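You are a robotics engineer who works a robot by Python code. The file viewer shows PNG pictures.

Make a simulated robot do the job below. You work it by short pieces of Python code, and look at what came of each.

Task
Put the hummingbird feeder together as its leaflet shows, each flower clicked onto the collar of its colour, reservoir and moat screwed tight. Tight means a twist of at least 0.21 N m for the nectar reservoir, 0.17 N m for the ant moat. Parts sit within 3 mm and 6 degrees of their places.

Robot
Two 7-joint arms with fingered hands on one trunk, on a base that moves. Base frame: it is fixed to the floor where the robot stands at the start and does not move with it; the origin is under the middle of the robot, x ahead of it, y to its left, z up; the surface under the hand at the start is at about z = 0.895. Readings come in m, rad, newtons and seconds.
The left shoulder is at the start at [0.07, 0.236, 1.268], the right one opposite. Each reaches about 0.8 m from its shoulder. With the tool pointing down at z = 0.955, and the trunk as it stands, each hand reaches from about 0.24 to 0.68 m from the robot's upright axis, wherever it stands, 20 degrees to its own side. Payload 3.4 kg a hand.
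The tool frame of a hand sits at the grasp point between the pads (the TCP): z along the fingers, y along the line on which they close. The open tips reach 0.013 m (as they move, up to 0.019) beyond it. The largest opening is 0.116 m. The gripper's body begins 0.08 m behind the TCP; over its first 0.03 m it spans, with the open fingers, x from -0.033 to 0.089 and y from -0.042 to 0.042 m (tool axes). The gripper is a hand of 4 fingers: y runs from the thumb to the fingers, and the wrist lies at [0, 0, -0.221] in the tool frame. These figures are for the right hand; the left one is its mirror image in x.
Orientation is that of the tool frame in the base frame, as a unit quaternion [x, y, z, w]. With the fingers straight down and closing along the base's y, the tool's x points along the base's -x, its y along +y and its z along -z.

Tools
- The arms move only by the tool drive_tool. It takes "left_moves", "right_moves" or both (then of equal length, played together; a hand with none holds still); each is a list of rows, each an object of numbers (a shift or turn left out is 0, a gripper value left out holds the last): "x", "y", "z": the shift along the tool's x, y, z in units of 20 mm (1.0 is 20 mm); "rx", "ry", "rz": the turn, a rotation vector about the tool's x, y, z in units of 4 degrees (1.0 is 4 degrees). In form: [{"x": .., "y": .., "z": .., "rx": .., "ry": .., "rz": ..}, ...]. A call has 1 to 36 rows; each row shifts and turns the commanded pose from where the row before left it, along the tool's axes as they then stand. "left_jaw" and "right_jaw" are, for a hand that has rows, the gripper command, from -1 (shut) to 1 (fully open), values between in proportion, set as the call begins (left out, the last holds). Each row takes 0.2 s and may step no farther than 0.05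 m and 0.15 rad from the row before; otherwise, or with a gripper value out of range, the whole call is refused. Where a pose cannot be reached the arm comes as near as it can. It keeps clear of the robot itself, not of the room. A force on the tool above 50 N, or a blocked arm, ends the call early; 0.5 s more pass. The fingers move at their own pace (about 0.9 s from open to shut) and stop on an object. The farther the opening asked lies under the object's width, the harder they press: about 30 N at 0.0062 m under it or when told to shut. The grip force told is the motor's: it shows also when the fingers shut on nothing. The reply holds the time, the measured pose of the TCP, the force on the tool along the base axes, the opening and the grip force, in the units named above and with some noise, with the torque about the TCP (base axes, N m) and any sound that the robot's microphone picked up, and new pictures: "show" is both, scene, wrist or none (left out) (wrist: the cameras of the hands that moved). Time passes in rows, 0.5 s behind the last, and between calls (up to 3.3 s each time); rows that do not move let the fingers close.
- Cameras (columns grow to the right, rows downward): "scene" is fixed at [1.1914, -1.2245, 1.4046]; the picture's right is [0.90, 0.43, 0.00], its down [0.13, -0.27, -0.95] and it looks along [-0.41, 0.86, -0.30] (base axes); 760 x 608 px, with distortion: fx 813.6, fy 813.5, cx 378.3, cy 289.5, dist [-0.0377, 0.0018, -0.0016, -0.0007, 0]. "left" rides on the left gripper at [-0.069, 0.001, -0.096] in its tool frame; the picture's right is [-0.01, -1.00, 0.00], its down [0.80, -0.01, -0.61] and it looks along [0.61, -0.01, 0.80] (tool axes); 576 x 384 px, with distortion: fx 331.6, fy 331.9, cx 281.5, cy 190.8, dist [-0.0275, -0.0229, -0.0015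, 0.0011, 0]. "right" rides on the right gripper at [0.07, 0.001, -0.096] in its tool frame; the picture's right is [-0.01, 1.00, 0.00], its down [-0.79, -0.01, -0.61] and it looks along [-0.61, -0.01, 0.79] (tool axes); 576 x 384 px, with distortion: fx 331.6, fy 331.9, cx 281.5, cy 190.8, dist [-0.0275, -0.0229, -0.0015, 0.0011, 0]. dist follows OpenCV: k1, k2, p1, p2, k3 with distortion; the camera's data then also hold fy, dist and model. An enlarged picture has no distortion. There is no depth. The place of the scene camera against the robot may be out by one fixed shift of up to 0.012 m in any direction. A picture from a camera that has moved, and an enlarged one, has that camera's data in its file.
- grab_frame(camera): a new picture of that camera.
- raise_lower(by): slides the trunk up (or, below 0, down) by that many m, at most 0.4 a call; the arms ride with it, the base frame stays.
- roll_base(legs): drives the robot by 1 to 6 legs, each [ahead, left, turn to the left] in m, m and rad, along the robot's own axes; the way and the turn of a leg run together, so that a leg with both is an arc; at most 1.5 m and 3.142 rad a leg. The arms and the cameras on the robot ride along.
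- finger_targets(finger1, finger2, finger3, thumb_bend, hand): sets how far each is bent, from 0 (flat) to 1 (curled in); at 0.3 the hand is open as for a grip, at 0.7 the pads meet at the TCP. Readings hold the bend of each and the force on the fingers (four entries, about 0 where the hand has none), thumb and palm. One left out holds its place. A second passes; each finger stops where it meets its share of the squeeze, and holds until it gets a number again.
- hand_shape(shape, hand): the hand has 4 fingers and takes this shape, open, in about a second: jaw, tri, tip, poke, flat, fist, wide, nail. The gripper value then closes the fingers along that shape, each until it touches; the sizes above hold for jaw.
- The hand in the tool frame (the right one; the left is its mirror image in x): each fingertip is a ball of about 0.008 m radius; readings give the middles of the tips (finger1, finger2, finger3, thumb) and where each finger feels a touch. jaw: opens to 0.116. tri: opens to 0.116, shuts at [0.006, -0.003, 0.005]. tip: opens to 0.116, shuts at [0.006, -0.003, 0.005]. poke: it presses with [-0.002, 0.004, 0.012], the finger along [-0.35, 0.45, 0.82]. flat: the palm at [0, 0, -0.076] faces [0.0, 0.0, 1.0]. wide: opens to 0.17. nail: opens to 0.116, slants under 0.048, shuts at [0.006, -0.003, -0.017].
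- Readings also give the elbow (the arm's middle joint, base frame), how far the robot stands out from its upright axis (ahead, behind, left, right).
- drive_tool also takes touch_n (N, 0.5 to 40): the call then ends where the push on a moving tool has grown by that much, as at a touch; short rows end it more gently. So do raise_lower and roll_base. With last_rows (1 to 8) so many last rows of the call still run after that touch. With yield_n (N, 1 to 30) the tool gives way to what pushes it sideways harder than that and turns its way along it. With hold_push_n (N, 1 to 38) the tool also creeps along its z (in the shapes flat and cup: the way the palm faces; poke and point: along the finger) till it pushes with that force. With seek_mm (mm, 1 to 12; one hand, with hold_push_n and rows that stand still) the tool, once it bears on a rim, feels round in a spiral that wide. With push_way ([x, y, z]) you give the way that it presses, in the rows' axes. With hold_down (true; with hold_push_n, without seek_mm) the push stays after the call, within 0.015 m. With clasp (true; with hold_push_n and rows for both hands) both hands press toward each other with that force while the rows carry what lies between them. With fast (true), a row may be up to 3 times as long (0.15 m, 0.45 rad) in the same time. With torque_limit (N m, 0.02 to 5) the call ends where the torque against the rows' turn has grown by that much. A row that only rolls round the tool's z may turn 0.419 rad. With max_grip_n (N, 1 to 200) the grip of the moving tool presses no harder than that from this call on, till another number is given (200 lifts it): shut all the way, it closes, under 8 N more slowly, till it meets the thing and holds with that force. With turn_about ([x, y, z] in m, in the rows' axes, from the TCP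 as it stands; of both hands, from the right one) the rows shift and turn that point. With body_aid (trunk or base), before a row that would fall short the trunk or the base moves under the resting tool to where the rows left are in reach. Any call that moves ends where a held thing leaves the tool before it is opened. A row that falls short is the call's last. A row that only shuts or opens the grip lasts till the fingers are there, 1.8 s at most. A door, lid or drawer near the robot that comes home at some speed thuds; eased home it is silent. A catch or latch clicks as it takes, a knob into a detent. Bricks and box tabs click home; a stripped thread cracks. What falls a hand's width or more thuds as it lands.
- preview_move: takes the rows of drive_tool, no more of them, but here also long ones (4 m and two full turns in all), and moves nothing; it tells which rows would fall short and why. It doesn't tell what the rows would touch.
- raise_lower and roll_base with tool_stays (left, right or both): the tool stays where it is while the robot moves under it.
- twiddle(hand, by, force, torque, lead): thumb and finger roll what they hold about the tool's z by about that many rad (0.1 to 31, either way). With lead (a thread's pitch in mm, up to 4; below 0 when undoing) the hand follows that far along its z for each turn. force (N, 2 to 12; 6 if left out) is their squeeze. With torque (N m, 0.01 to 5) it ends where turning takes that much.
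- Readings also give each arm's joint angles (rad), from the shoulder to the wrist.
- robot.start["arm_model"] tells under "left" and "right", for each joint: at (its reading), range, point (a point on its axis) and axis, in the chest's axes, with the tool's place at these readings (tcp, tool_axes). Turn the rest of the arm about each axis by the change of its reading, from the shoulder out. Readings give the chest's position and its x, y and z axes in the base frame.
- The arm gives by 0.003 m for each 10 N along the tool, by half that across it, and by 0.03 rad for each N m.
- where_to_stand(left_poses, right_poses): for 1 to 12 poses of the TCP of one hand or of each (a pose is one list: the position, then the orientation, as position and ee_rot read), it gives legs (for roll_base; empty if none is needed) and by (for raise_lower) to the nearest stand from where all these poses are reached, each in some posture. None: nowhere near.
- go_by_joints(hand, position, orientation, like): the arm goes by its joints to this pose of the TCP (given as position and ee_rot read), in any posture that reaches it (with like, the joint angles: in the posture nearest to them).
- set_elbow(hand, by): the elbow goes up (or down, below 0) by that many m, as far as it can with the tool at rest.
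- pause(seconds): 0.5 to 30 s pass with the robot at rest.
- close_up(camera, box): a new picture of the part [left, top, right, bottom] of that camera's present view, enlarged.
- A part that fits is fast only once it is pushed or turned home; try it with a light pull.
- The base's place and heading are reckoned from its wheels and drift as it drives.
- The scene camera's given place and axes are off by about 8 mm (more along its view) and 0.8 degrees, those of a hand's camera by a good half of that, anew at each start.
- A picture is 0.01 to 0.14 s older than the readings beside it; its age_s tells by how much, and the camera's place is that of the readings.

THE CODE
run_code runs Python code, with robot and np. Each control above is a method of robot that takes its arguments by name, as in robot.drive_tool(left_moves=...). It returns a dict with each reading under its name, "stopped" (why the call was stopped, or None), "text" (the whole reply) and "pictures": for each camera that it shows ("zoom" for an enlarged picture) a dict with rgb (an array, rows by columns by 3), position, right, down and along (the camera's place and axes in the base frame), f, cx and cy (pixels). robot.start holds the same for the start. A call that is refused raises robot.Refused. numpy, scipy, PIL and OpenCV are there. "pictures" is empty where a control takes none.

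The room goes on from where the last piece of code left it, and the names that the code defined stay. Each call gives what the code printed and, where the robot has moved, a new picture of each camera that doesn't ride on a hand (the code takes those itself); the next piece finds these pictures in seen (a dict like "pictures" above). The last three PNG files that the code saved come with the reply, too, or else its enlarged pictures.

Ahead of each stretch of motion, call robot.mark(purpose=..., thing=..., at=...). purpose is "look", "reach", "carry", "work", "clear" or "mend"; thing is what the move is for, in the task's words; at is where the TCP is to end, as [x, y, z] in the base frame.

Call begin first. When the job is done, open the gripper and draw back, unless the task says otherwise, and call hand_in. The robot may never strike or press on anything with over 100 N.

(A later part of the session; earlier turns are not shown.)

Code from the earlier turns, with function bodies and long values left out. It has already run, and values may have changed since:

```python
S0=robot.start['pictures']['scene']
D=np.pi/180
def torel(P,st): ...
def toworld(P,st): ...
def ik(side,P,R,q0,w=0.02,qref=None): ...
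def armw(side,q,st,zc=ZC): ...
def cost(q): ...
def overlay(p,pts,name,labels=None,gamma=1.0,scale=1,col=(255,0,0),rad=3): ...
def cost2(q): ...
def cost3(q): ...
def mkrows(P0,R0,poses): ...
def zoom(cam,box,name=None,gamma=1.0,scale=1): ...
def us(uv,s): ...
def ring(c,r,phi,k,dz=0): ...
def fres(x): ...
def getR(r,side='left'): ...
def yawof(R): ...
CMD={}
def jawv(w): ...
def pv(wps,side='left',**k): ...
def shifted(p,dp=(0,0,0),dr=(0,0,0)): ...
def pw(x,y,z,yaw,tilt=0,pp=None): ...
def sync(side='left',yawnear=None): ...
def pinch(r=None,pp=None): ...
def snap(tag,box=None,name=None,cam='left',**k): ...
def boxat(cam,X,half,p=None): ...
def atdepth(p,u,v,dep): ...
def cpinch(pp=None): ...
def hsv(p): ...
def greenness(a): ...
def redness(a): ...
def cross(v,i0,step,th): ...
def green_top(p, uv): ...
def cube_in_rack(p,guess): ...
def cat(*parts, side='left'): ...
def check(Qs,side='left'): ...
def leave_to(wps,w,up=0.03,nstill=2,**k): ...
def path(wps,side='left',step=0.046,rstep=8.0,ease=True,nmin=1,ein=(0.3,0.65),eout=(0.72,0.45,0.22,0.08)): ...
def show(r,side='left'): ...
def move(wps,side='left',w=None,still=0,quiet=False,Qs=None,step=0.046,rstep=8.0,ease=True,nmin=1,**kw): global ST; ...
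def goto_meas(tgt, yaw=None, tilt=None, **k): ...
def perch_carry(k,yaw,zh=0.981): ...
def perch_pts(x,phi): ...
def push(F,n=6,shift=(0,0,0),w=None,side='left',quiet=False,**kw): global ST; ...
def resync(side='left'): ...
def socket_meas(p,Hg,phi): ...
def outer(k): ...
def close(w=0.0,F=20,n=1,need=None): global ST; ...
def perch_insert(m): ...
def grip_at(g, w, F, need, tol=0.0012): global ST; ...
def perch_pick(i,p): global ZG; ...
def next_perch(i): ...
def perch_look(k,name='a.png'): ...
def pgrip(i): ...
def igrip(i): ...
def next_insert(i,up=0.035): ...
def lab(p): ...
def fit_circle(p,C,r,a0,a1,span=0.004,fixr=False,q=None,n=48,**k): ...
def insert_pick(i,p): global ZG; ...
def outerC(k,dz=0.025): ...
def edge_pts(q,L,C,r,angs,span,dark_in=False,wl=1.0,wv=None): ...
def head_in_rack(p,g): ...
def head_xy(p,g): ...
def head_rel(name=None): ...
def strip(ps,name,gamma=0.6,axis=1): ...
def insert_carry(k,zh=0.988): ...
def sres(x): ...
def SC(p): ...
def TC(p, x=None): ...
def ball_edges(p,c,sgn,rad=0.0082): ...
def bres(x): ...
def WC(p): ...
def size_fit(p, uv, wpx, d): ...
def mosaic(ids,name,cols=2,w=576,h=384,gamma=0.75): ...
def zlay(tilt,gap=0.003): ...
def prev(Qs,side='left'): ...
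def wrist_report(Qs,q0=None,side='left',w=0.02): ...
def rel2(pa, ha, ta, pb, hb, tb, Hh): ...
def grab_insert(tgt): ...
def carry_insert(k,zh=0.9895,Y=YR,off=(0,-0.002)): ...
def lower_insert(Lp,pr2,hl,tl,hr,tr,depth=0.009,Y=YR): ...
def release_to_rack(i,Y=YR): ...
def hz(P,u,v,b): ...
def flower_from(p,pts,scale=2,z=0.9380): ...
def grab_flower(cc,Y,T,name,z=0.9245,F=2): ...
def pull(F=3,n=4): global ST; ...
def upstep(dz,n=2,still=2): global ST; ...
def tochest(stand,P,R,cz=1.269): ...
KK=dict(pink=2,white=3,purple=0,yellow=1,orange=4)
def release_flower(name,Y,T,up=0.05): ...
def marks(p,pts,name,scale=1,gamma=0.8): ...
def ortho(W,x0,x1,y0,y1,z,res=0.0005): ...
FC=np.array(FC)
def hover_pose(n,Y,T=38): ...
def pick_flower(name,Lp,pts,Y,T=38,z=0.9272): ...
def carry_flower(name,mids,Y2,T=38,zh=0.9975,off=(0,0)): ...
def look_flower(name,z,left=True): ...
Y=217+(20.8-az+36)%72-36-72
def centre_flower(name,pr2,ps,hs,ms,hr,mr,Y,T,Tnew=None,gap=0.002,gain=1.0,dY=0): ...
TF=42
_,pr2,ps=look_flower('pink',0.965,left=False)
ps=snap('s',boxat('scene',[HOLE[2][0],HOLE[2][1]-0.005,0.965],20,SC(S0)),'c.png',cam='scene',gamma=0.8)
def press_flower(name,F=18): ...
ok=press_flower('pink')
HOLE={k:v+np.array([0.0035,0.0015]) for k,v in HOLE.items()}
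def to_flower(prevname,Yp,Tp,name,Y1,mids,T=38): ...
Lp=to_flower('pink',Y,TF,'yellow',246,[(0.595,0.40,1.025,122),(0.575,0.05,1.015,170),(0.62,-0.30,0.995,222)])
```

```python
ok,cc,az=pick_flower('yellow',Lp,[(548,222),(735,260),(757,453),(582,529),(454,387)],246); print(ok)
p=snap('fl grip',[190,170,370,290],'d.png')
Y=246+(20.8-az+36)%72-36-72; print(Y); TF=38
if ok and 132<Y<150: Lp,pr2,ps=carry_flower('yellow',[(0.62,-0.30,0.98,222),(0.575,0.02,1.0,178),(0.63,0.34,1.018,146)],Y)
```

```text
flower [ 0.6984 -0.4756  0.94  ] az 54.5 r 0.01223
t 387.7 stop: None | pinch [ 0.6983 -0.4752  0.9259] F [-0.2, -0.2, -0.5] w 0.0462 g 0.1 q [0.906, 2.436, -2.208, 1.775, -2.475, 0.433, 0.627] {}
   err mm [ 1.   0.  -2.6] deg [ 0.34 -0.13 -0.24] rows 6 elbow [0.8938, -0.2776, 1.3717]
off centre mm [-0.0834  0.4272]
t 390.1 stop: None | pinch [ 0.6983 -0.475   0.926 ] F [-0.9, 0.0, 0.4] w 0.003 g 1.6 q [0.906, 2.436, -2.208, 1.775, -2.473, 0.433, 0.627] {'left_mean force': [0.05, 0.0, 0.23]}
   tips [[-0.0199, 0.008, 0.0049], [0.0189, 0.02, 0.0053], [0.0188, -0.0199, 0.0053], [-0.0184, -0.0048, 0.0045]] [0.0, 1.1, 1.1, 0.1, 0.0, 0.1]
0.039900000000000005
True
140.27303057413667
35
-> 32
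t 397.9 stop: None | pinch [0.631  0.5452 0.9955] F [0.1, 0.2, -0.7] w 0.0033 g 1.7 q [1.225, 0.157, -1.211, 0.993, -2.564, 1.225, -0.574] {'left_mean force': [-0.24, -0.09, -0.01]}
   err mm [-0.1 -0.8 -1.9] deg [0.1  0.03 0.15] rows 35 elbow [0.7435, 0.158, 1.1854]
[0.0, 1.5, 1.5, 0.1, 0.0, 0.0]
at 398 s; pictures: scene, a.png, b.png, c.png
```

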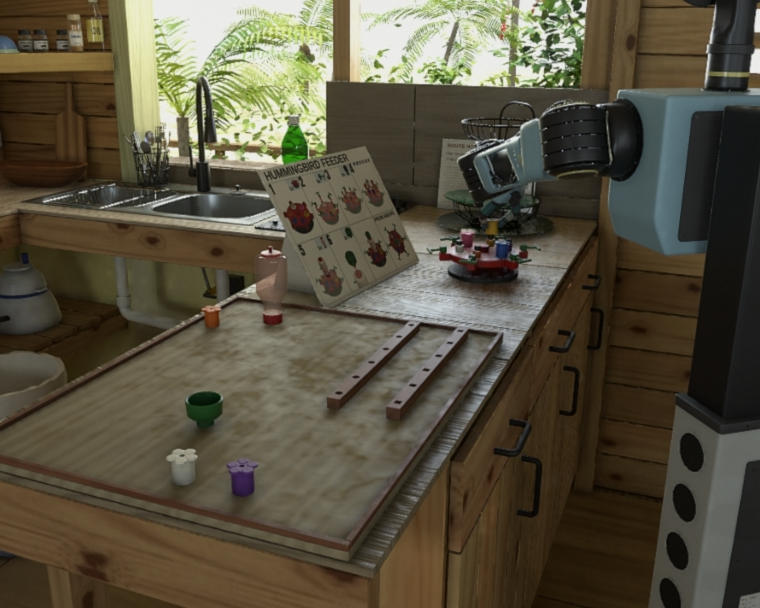

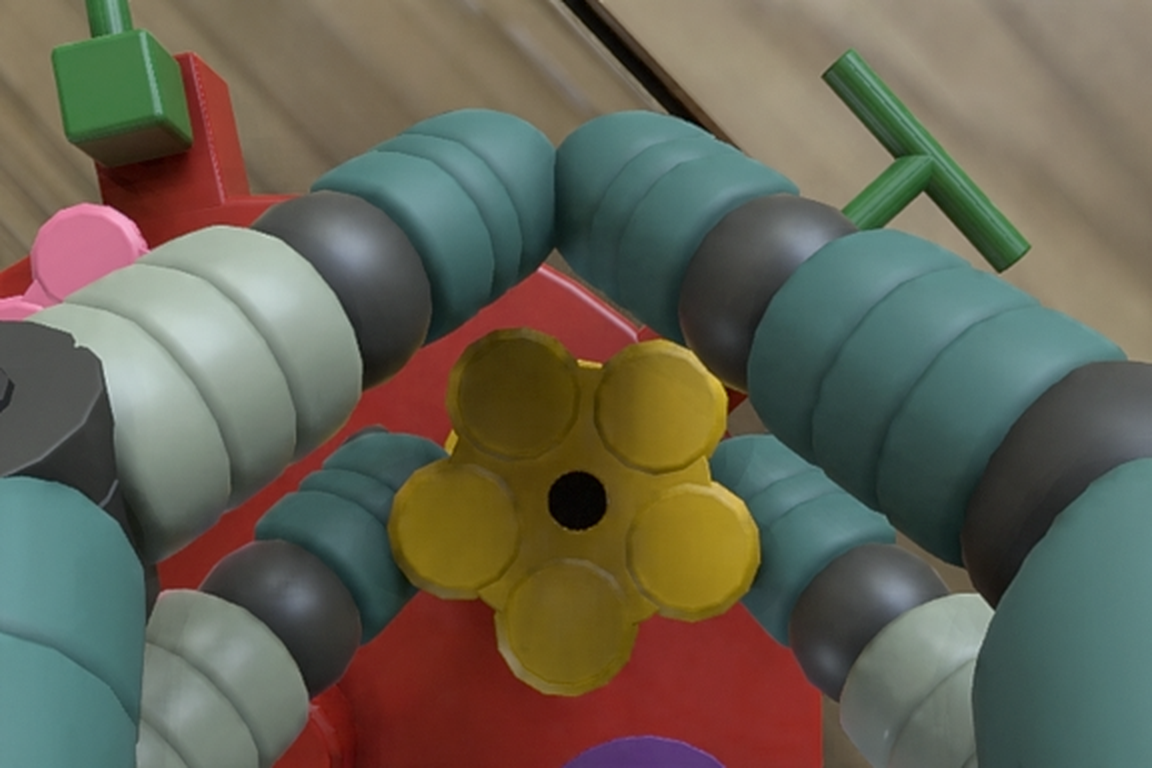

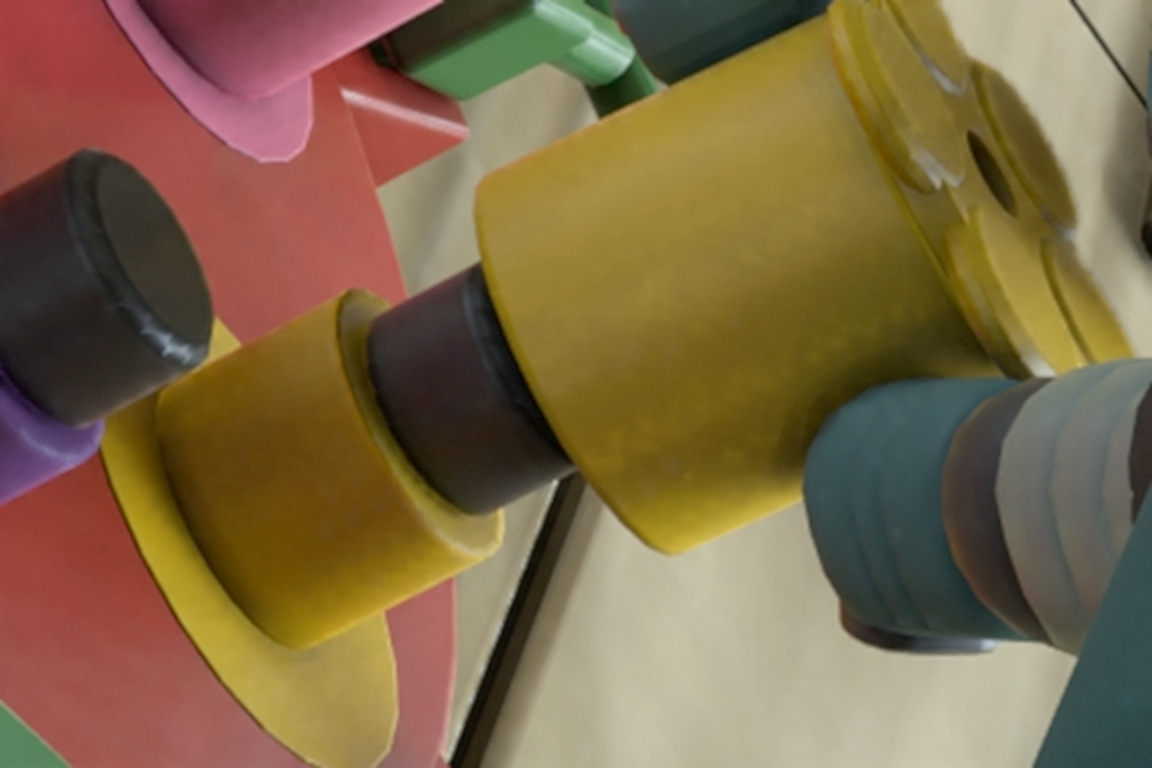

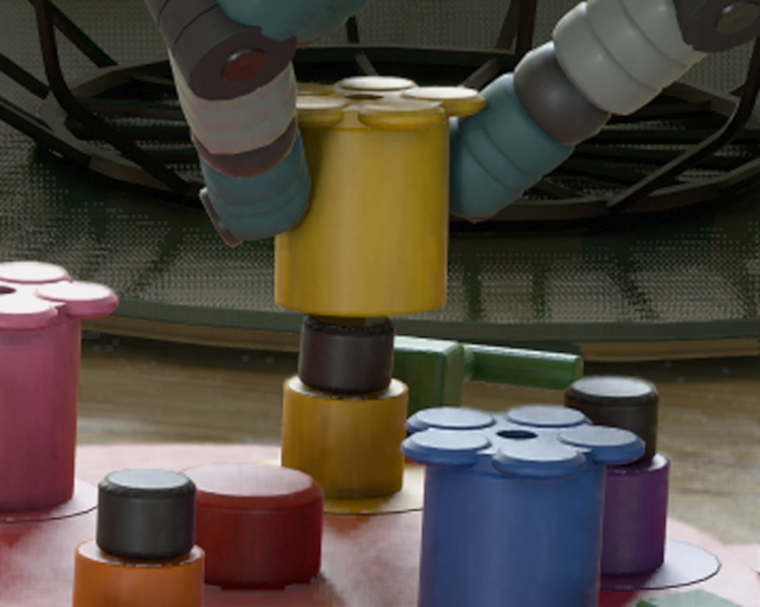

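```python
d=centre_flower('yellow',pr2,ps,(346,386),(360.5,303),(419,422),(573,369.5),Y,38,41); TF=41
_,pr2,ps=look_flower('yellow',0.965,left=False)
```

```text
mouth-collar [ 1.4189  1.3415 12.897 ]
t 399.3 stop: None | pinch [0.6286 0.5433 0.9846] F [0.6, 0.1, 0.0] w 0.0033 g 1.3 q [1.237, 0.201, -1.321, 1.049, -2.564, 1.173, -0.476] {}
   err mm [-1.9 -0.1 -1.1] deg [-0.09 -0.28  0.03] rows 6 elbow [0.7328, 0.1491, 1.1835]
[0.0, 1.6, 1.5, 0.0, 0.0, 0.0]
at 399 s; pictures: scene, b.png, c.png
```

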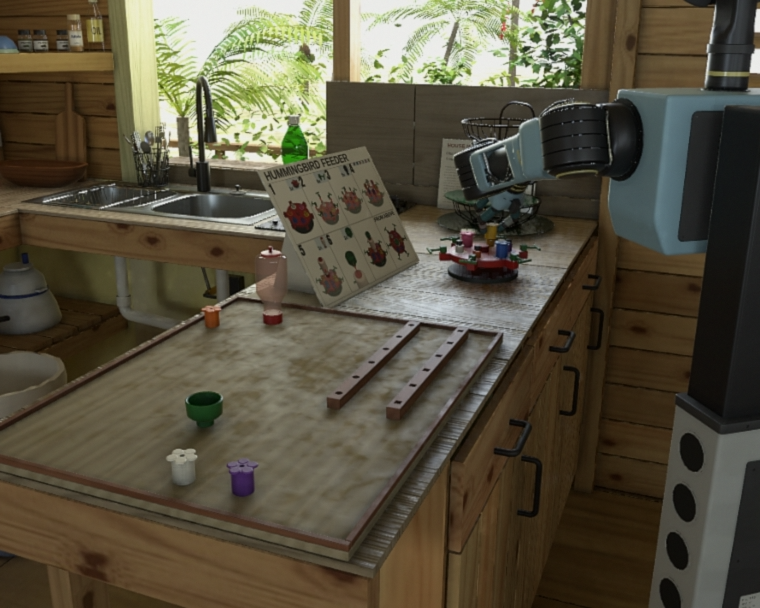

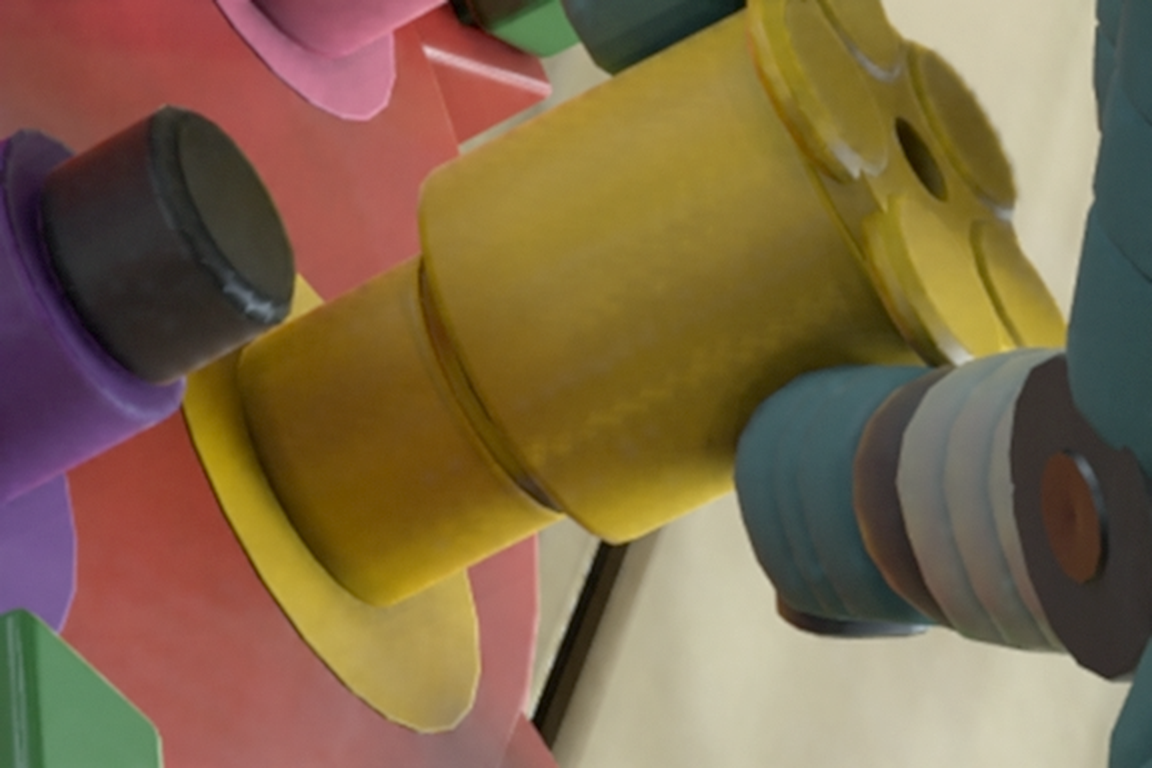

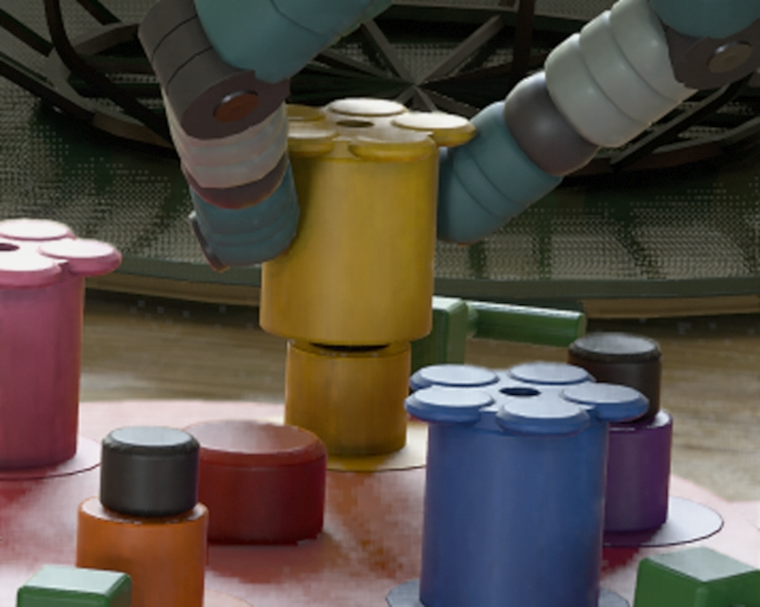

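```python
d=centre_flower('yellow',pr2,ps,(349,343),(346,326.5),(501,379),(519.5,361),Y,TF,gap=-0.009,gain=0.9)
pr=snap('r',boxat('right',[*HOLE[1],0.963],30),'b.png',cam='right',gamma=0.75)
ps=snap('s',boxat('scene',[HOLE[1][0],HOLE[1][1]-0.005,0.965],20,SC(S0)),'c.png',cam='scene',gamma=0.8)
```

```text
mouth-collar [-0.3405 -0.3808  2.2673]
t 400.6 stop: None | pinch [0.6289 0.5409 0.9726] F [0.3, 1.1, 0.1] w 0.0033 g 1.6 q [1.22, 0.195, -1.33, 1.028, -2.574, 1.147, -0.469] {}
   err mm [-1.  -2.8 -1.3] deg [-0.09 -0.28  0.03] rows 5 elbow [0.7396, 0.1527, 1.1782]
[0.0, 1.4, 2.2, 0.0, 0.0, 0.0]
at 401 s; pictures: scene, b.png, c.png
```

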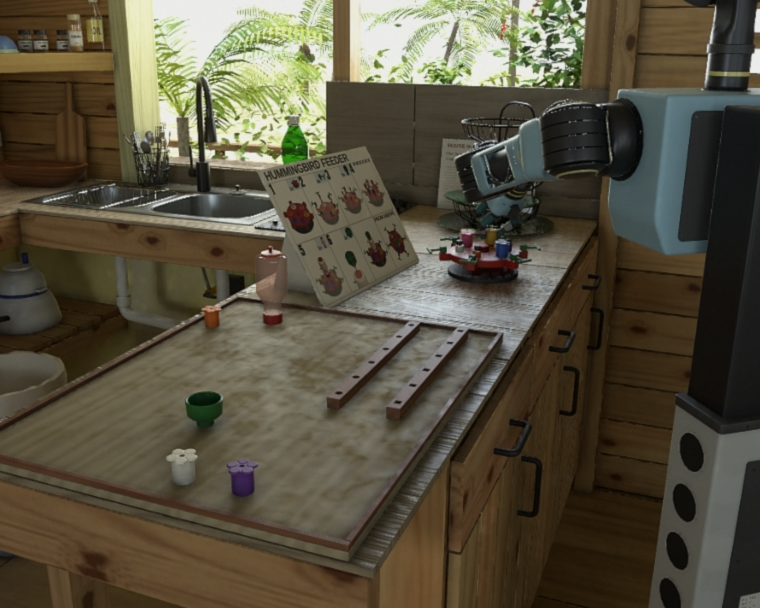

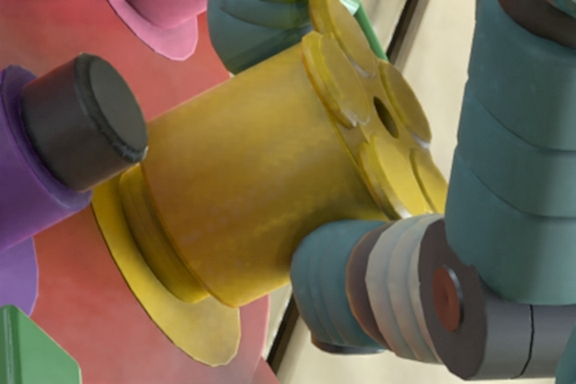

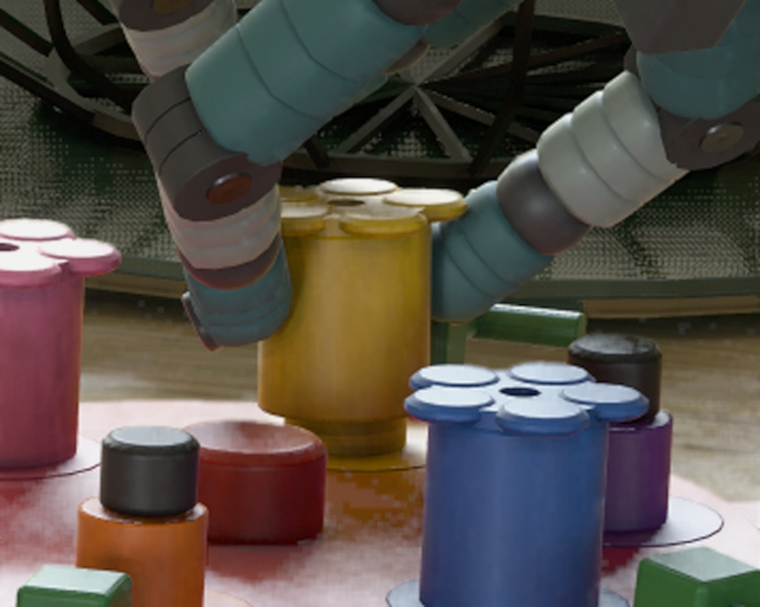

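```python
def press_flower(name,F=18):
    robot.mark(purpose='work',thing='press '+name+' flower home',at=[float(v) for v in CMD['left']['P']-[0,0,0.007]])
    r=close(0.0,22,n=1,need=10)
    r=push(F,n=7); heard=r.get('heard')
    if heard!='snap': print('NO SNAP',heard); return False
    robot.mark(purpose='work',thing='light pull on '+name+' flower',at=[float(v) for v in CMD['left']['P']+[0,0,0.003]])
    f=r['left_contact_force'][2]
    r=upstep(0.00047*(f+0.5),n=3)
    for i in range(4):
        f=r['left_contact_force'][2]
        if (f<-1.5 and r['left_mean force'][2]<-0.5) or r.get('heard'): break
        r=upstep(min(0.003,max(0.0008,(f+2.3)*0.00042)),n=1)
    Ct=HOLE[KK[name]]
    snap('r',boxat('right',[*Ct,0.958],30),'b.png',cam='right',gamma=0.75)
    snap('s',boxat('scene',[Ct[0],Ct[1]-0.005,0.962],20,SC(S0)),'c.png',cam='scene',gamma=0.8)
    return r.get('heard') is None and r['left_contact_force'][2]<-1
ok=press_flower('yellow'); print(ok)
```

```text
t 401.3 stop: None | pinch [0.6287 0.5411 0.9725] F [-0.2, 1.2, -1.0] w 0.0039 g 22.4 q [1.22, 0.195, -1.33, 1.028, -2.574, 1.147, -0.469] {'left_mean force': [0.59, 0.46, -0.08]}
   tips [[-0.0199, 0.0072, 0.0044], [0.0187, 0.0173, 0.004], [0.0192, -0.0173, 0.005], [-0.0194, -0.0027, 0.0037]] [0.0, 19.8, 20.3, 0.1, 0.0, 0.1]
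t 403.0 stop: None | pinch [0.6296 0.5425 0.9645] F [-0.5, 0.7, 17.6] w 0.0041 g 22.5 q [1.21, 0.18, -1.337, 0.993, -2.581, 1.117, -0.468] {'left_mean force': [-1.24, 0.76, 11.49], 'heard': 'snap'}
   moved mm [ 1.   1.3 -8. ]
dz 8.5 z 0.9654 F [1.0, 2.4, 0.0] [1.29, 2.14, 1.65] None None
dz 1.0 z 0.9656 F [2.7, 0.0, -0.7] [2.9, 0.8, -0.2] None None
dz 0.8 z 0.9656 F [2.2, 0.0, -0.3] [2.43, 0.42, -0.74] None None
dz 0.8 z 0.9658 F [3.5, -1.9, -2.2] [2.47, -0.4, -2.53] None None
True
at 406 s; pictures: scene, b.png, c.png
```

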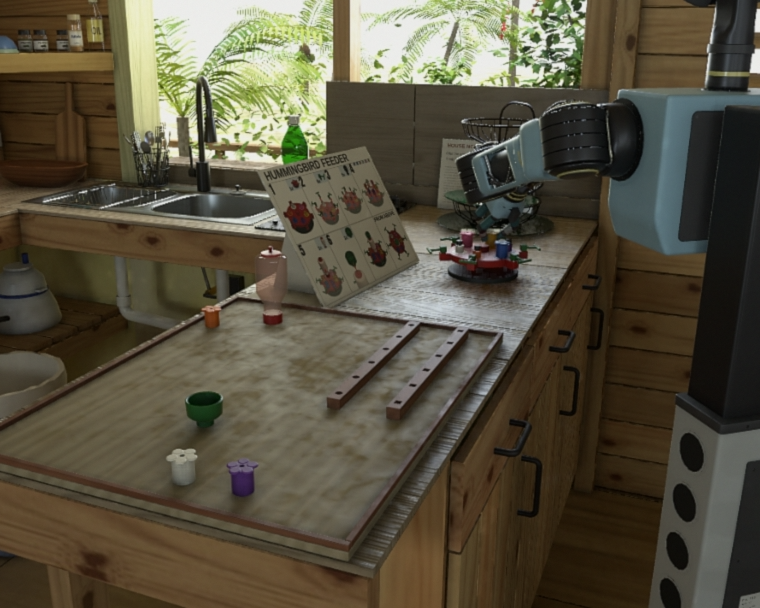

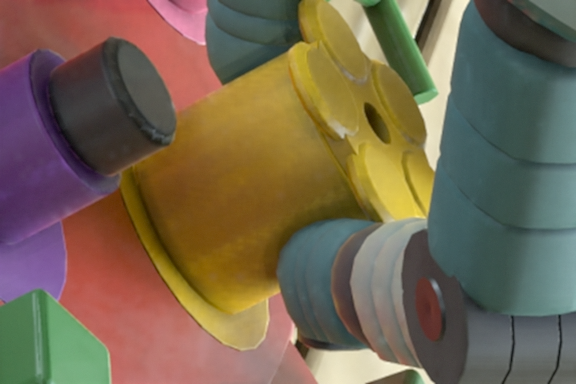

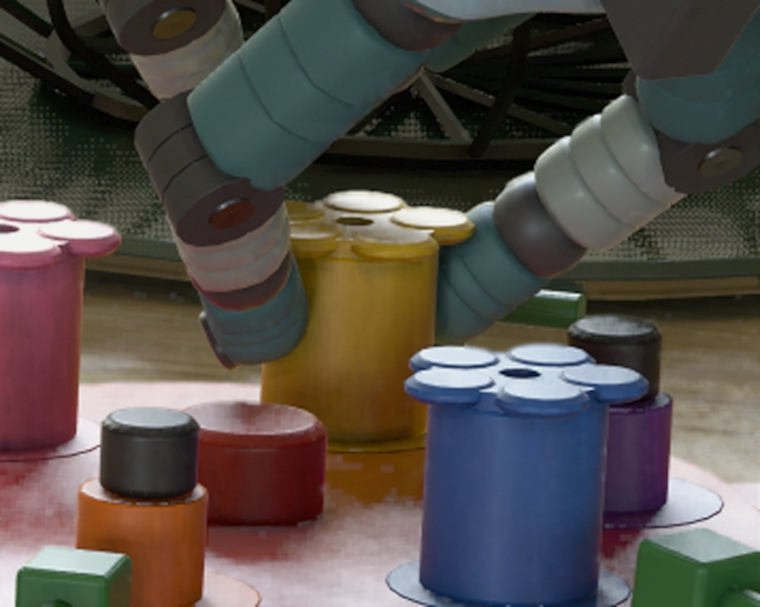

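```python
def release_flower(name,Y,T,up=0.04):
    c=cpinch(); c[2]=pinch()[2]; u=np.array([np.cos(Y*D),np.sin(Y*D),0])
    Q1=cat(('still',2),([pw(*(c+[0,0,0.008]-0.007*u),Y,T),pw(*(c+[0,0,0.02]-0.013*u),Y,T),pw(*(c+[0,0,up]-0.018*u),Y,T)],dict(step=0.011,ease=False))); check(Q1)
    robot.mark(purpose='clear',thing=name+' flower',at=[float(v) for v in Q1[-1][:3]])
    return move(None,Qs=Q1,w=0.0445,max_grip_n=200)
def to_flower(prevname,Yp,Tp,name,Y1,mids,T=38):
    release_flower(prevname,Yp,Tp,0.04)
    snap('r',boxat('right',[FC[0],FC[1],0.955],75),'b.png',cam='right',gamma=0.8)
    wps=[pw(*m,T) for m in mids]+[hover_pose(name,Y1,T)]
    Qs=path(wps); print(len(Qs)); check(Qs)
    robot.mark(purpose='reach',thing=name+' flower',at=[float(v) for v in Qs[-1][:3]])
    r=move(None,Qs=Qs,still=2,w=0.049)
    return snap('fl hover',[190,140,370,260],'a.png',scale=2)
Lp=to_flower('yellow',Y,TF,'purple',226,[(0.625,0.40,1.025,145),(0.575,0.05,1.015,178),(0.62,-0.33,0.995,215)])
```

```text
t 408.5 stop: None | pinch [0.6431 0.5304 1.0022] F [0.1, 0.0, 0.6] w 0.0444 g 0.1 q [1.248, 0.26, -1.321, 1.196, -2.557, 1.257, -0.435] {}
   err mm [-0.7 -1.8 -3.6] deg [ 0.01 -0.32 -0.01] rows 6 elbow [0.726, 0.1389, 1.1887]
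28
t 415.4 stop: None | pinch [ 0.7002 -0.5346  0.9619] F [-0.3, 0.0, 0.8] w 0.0488 g 0.1 q [0.942, 2.508, -2.307, 1.532, -2.585, -0.024, 0.368] {'left_mean force': [-0.08, 0.34, -0.17]}
   err mm [ 0.2 -0.9 -4. ] deg [0.08 0.2  0.01] rows 30 elbow [0.9198, -0.2782, 1.375]
at 415 s; pictures: scene, b.png, a.png
```

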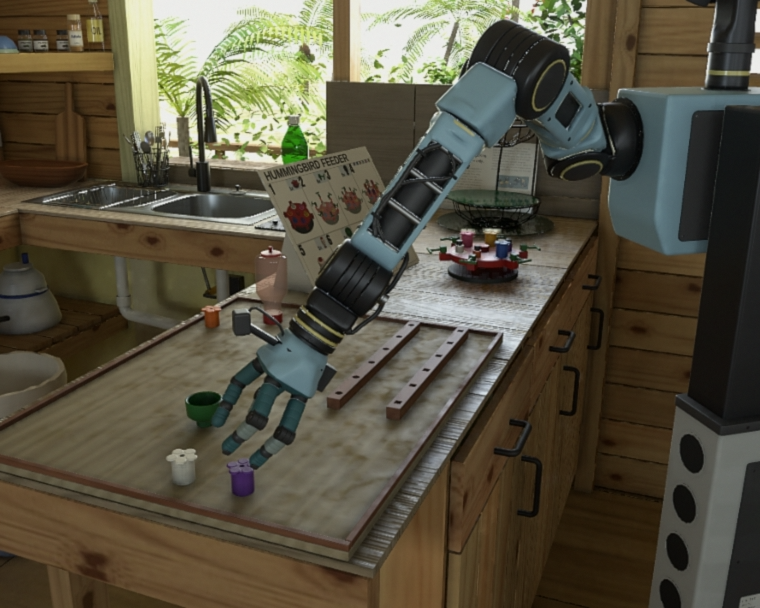

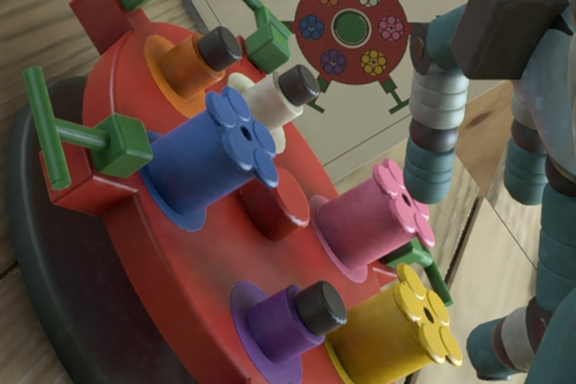

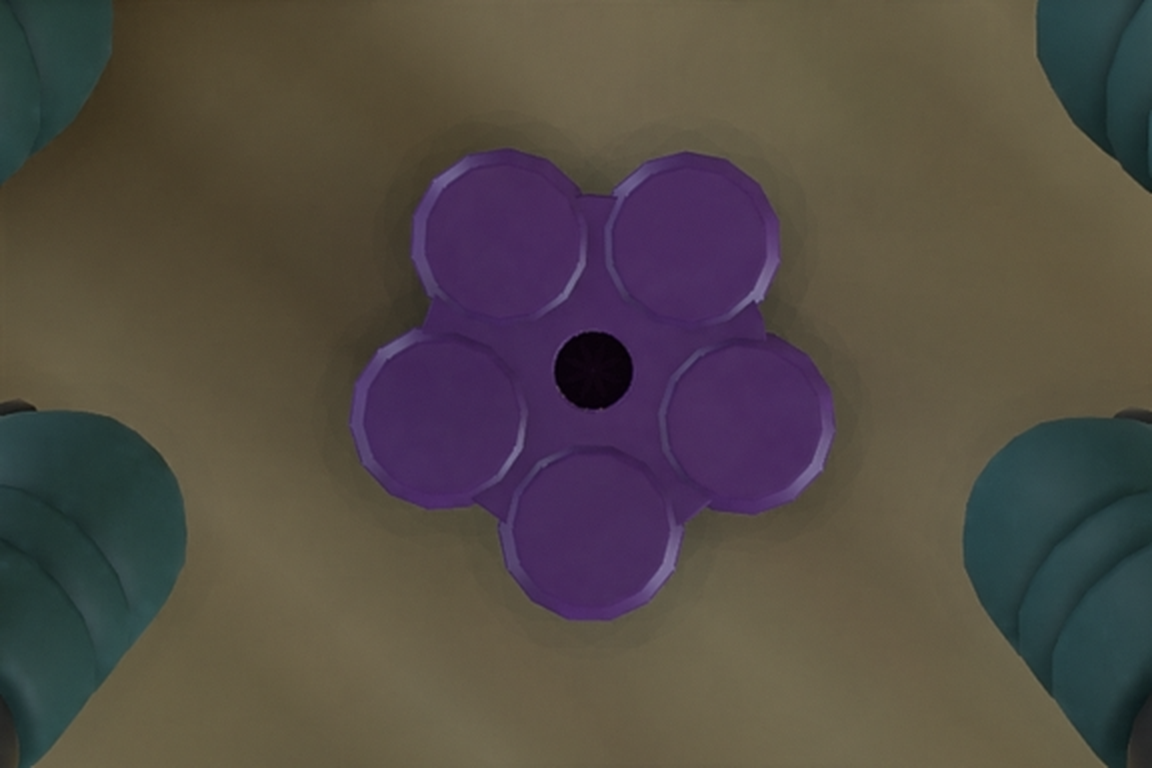

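```python
CMD['left']['P']=CMD['left']['P']+np.array([0,-0.0008,-0.003])
ok,cc,az=pick_flower('purple',Lp,[(499,236),(692,239),(747,425),(591,534),(438,419)],226); print(ok)
p=snap('fl grip',[190,170,370,290],'d.png')
Y=226+(20.8-az+36)%72-36-72; print(Y); TF=38
def carry_flower(name,mids,Y2,T=38,T2=41,zh=0.9985,off=(0,0)):
    c=cpinch(); Y1=CMD['left']['yaw']; Ct=HOLE[KK[name]]+np.array(off); u=np.array([np.cos(Y2*D),np.sin(Y2*D)])
    wps=[pw(c[0],c[1],c[2]+0.022,Y1,T)]+[pw(*m,T) for m in mids]+[pw(*(Ct-0.025*u),1.016,Y2,T2),pw(*Ct,zh,Y2,T2)]
    Qs=path(wps,step=0.036,rstep=6)
    if len(Qs)>33: Qs=path(wps,step=0.036*len(Qs)/32,rstep=6*len(Qs)/32)
    check(Qs); print(len(Qs))
    robot.mark(purpose='carry',thing=name+' flower',at=[float(v) for v in Qs[-1][:3]])
    r=move(None,Qs=Qs,still=min(3,36-len(Qs))); print(r['left_finger forces'])
    return look_flower(name,0.972)
if ok and 122<Y<138: Lp,pr2,ps=carry_flower('purple',[(0.62,-0.33,0.98,212),(0.575,0.02,1.0,175),(0.66,0.34,1.02,136)],Y,off=(-0.001,-0.0015)); TF=41
```

```text
flower [ 0.6924 -0.5407  0.94  ] az 45.5 r 0.01223
t 416.8 stop: None | pinch [ 0.6932 -0.5403  0.9264] F [0.9, -0.4, -0.4] w 0.0468 g 0.0 q [1.087, 2.445, -2.382, 1.424, -2.588, -0.003, 0.332] {}
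   err mm [ 0.9  0.3 -1.2] deg [0.08 0.2  0.01] rows 6 elbow [0.9099, -0.2904, 1.3439]
off centre mm [0.8025 0.3343]
t 419.8 stop: None | pinch [ 0.693  -0.5408  0.9257] F [0.1, 0.3, 1.0] w 0.0026 g 2.3 q [1.087, 2.442, -2.382, 1.422, -2.587, -0.003, 0.333] {'left_mean force': [-0.11, 0.01, -0.01]}
   tips [[-0.0193, 0.0091, 0.0052], [0.0185, 0.0202, 0.0056], [0.0193, -0.0191, 0.0052], [-0.0191, -0.0048, 0.0048]] [0.0, 1.3, 1.3, 0.1, 0.0, 0.0]
0.0393
True
129.3208689445535
32
t 427.6 stop: None | pinch [0.6805 0.5175 0.9974] F [-0.4, 0.0, -0.4] w 0.0028 g 1.5 q [1.087, 0.335, -1.178, 1.424, -2.641, 1.272, -0.592] {'left_mean force': [0.03, -0.01, 0.15]}
   err mm [ 0.1  0.3 -1. ] deg [0.24 0.04 0.19] rows 35 elbow [0.7244, 0.1121, 1.1566]
[0.0, 1.2, 1.2, 0.0, 0.1, 0.1]
at 428 s; pictures: scene, a.png, b.png, c.png
```

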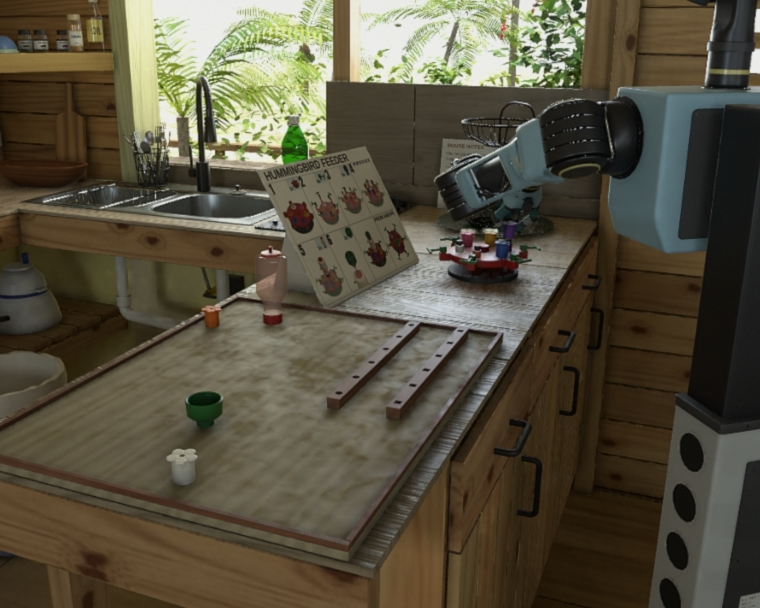

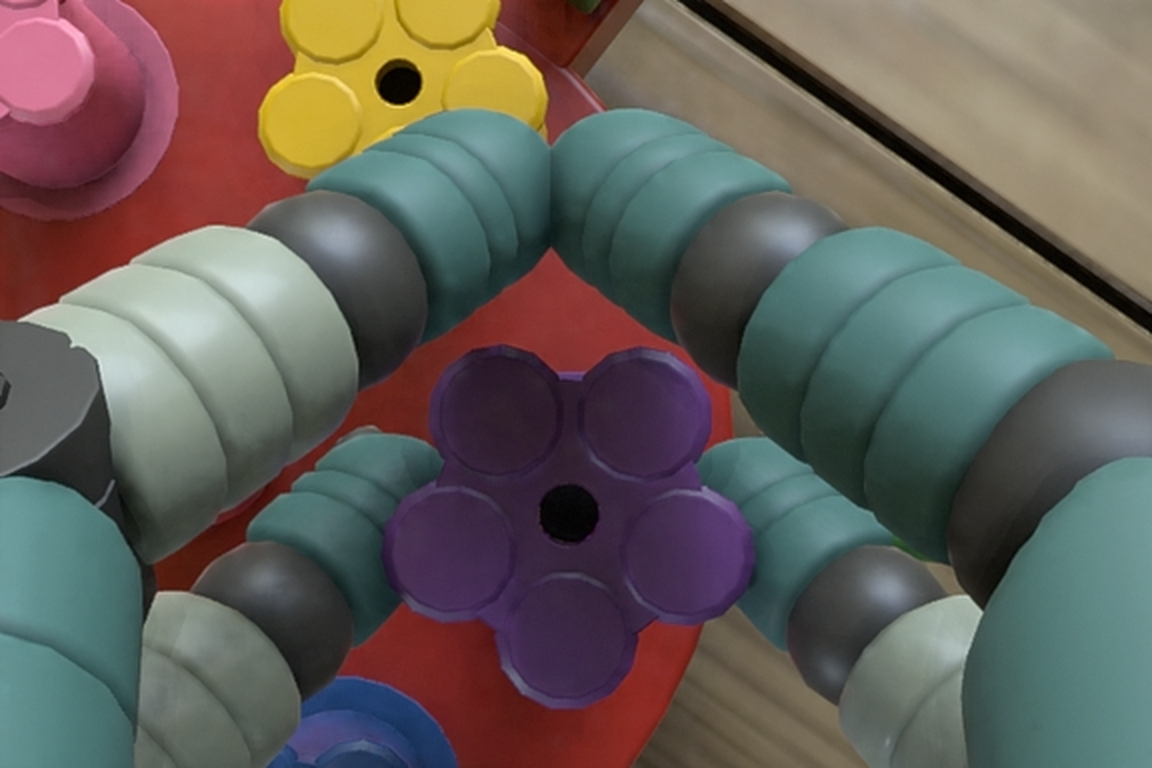

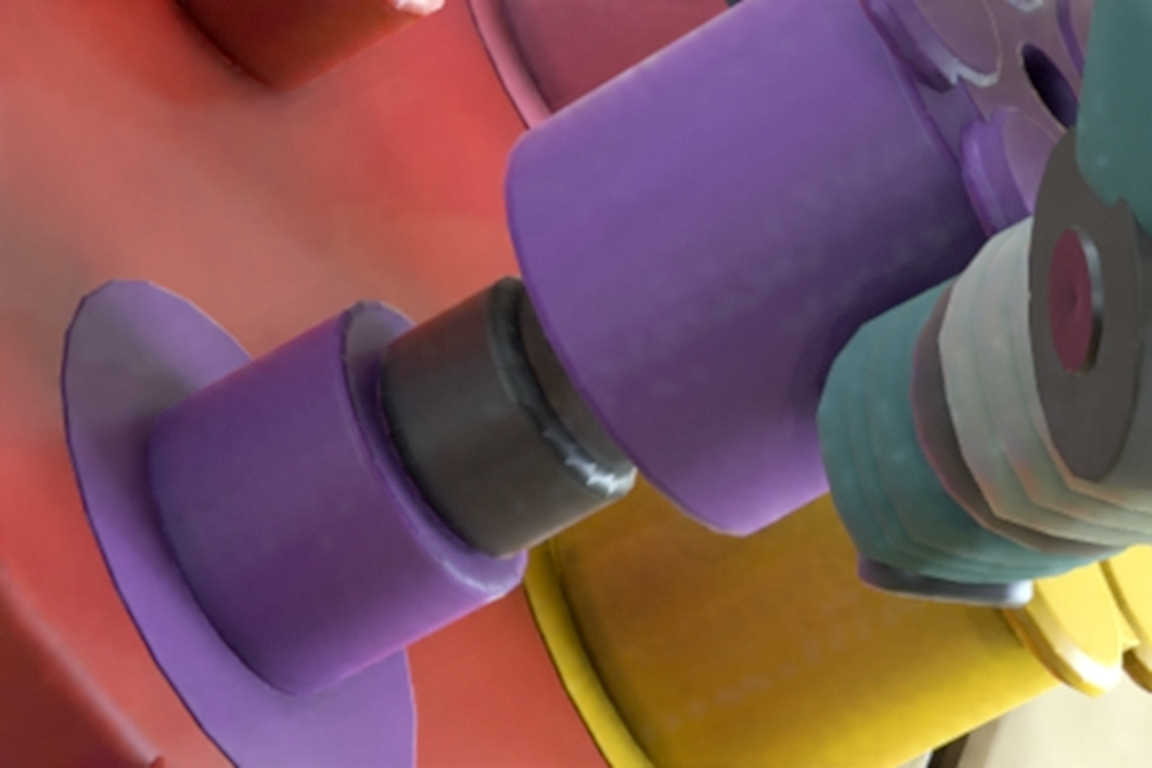

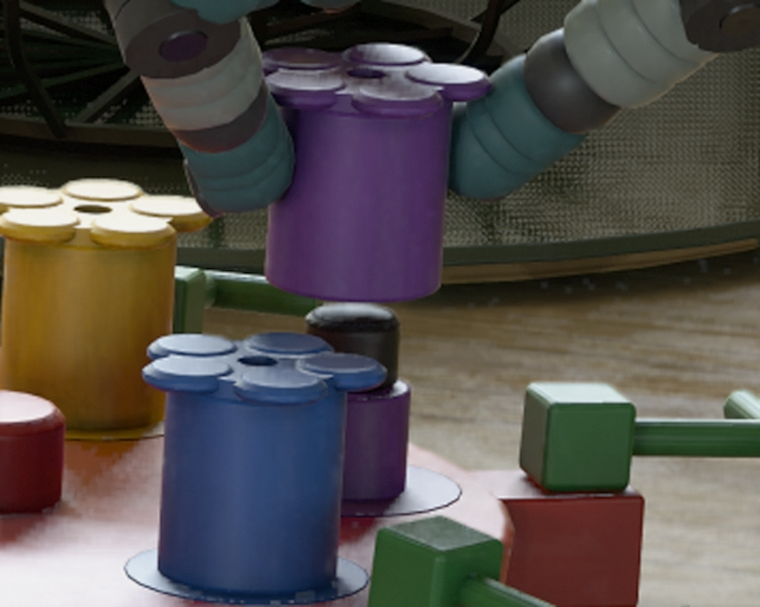

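```python
d=centre_flower('purple',pr2,ps,(347.5,386),(353.5,280),(433,447),(623,341),Y,41,39.5); TF=39.5
_,pr2,ps=look_flower('purple',0.965,left=False)
```

```text
mouth-collar [ 0.3563 -0.0892 16.0577]
t 429.0 stop: None | pinch [0.6794 0.5176 0.9848] F [0.2, 0.3, 0.5] w 0.0028 g 1.8 q [1.08, 0.321, -1.183, 1.382, -2.623, 1.251, -0.606] {}
   err mm [-0.4 -0.3  1. ] deg [ 0.27 -0.19  0.1 ] rows 6 elbow [0.7242, 0.1159, 1.1556]
[0.1, 1.1, 1.2, 0.1, 0.0, 0.0]
at 429 s; pictures: scene, b.png, c.png
```

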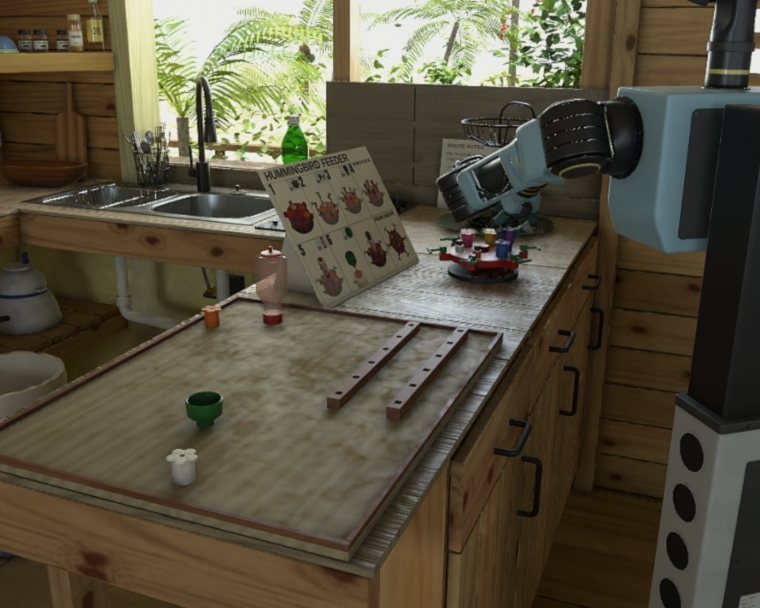

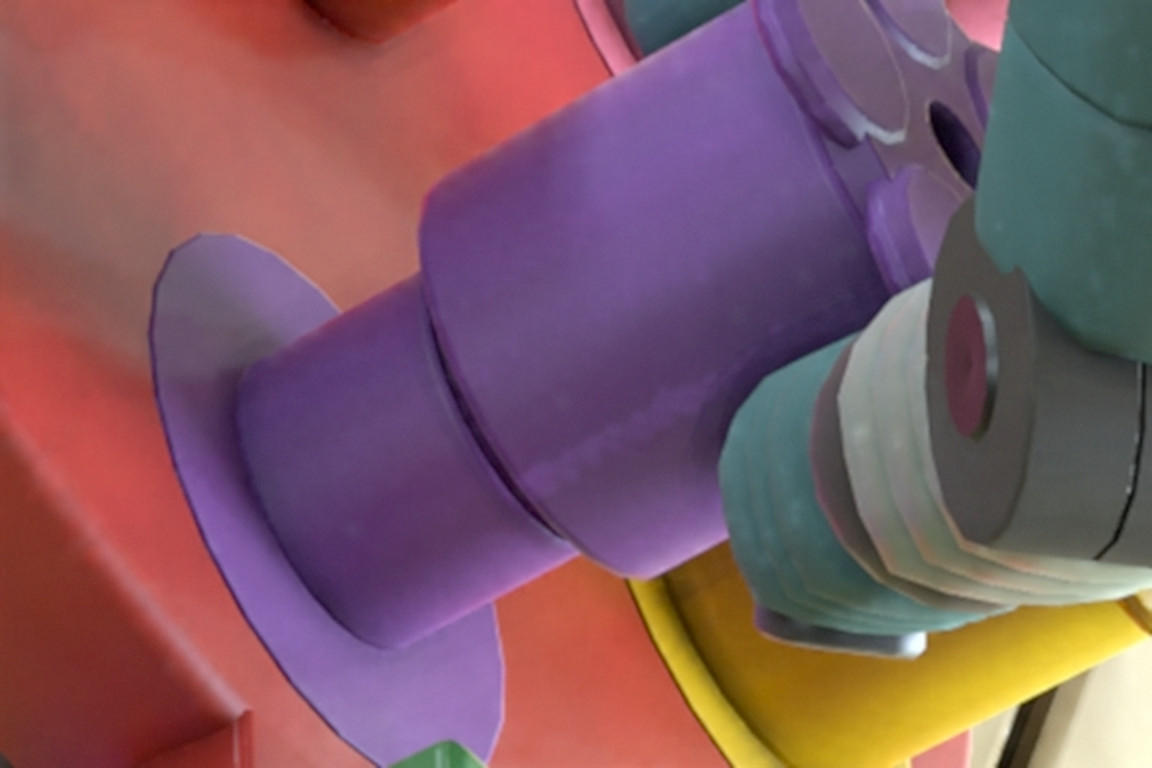

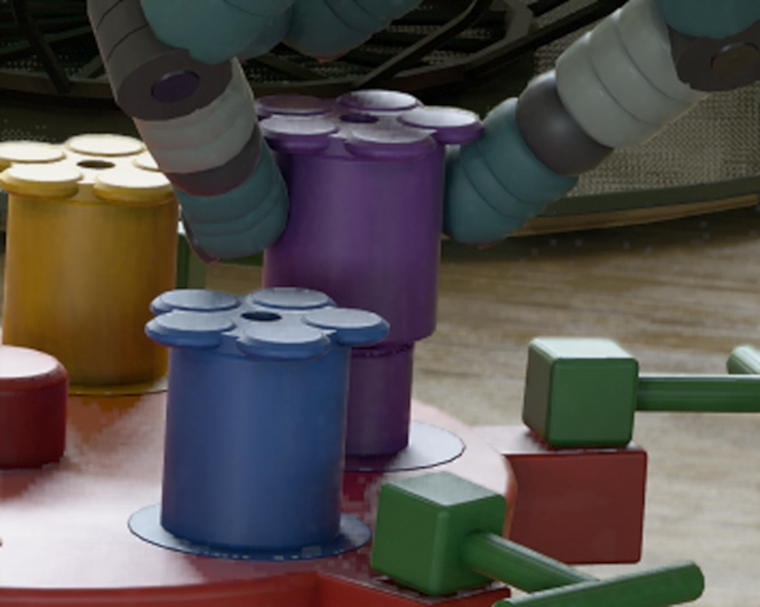

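```python
d=centre_flower('purple',pr2,ps,(350.5,341),(349,327),(521,401),(534,389),Y,TF,gap=-0.009,gain=0.9)
pr=snap('r',boxat('right',[*HOLE[0],0.968],45),'b.png',cam='right',gamma=0.75)
ps=snap('s',boxat('scene',[HOLE[0][0]-0.015,HOLE[0][1]-0.005,0.972],20,SC(S0)),'c.png',cam='scene',gamma=0.8)
p=snap('fl in',[130,90,430,290],'a.png',gamma=0.85)
```

```text
mouth-collar [-0.0957 -0.2048  1.7417]
t 430.0 stop: None | pinch [0.6799 0.518  0.9748] F [-0.1, -0.7, -1.0] w 0.0028 g 1.4 q [1.066, 0.321, -1.192, 1.368, -2.635, 1.23, -0.6] {}
   err mm [0.2 0.  1.1] deg [ 0.06 -0.13  0.22] rows 4 elbow [0.7281, 0.1137, 1.1529]
[0.0, 1.2, 1.4, 0.0, 0.0, 0.0]
at 430 s; pictures: scene, b.png, c.png, a.png
```

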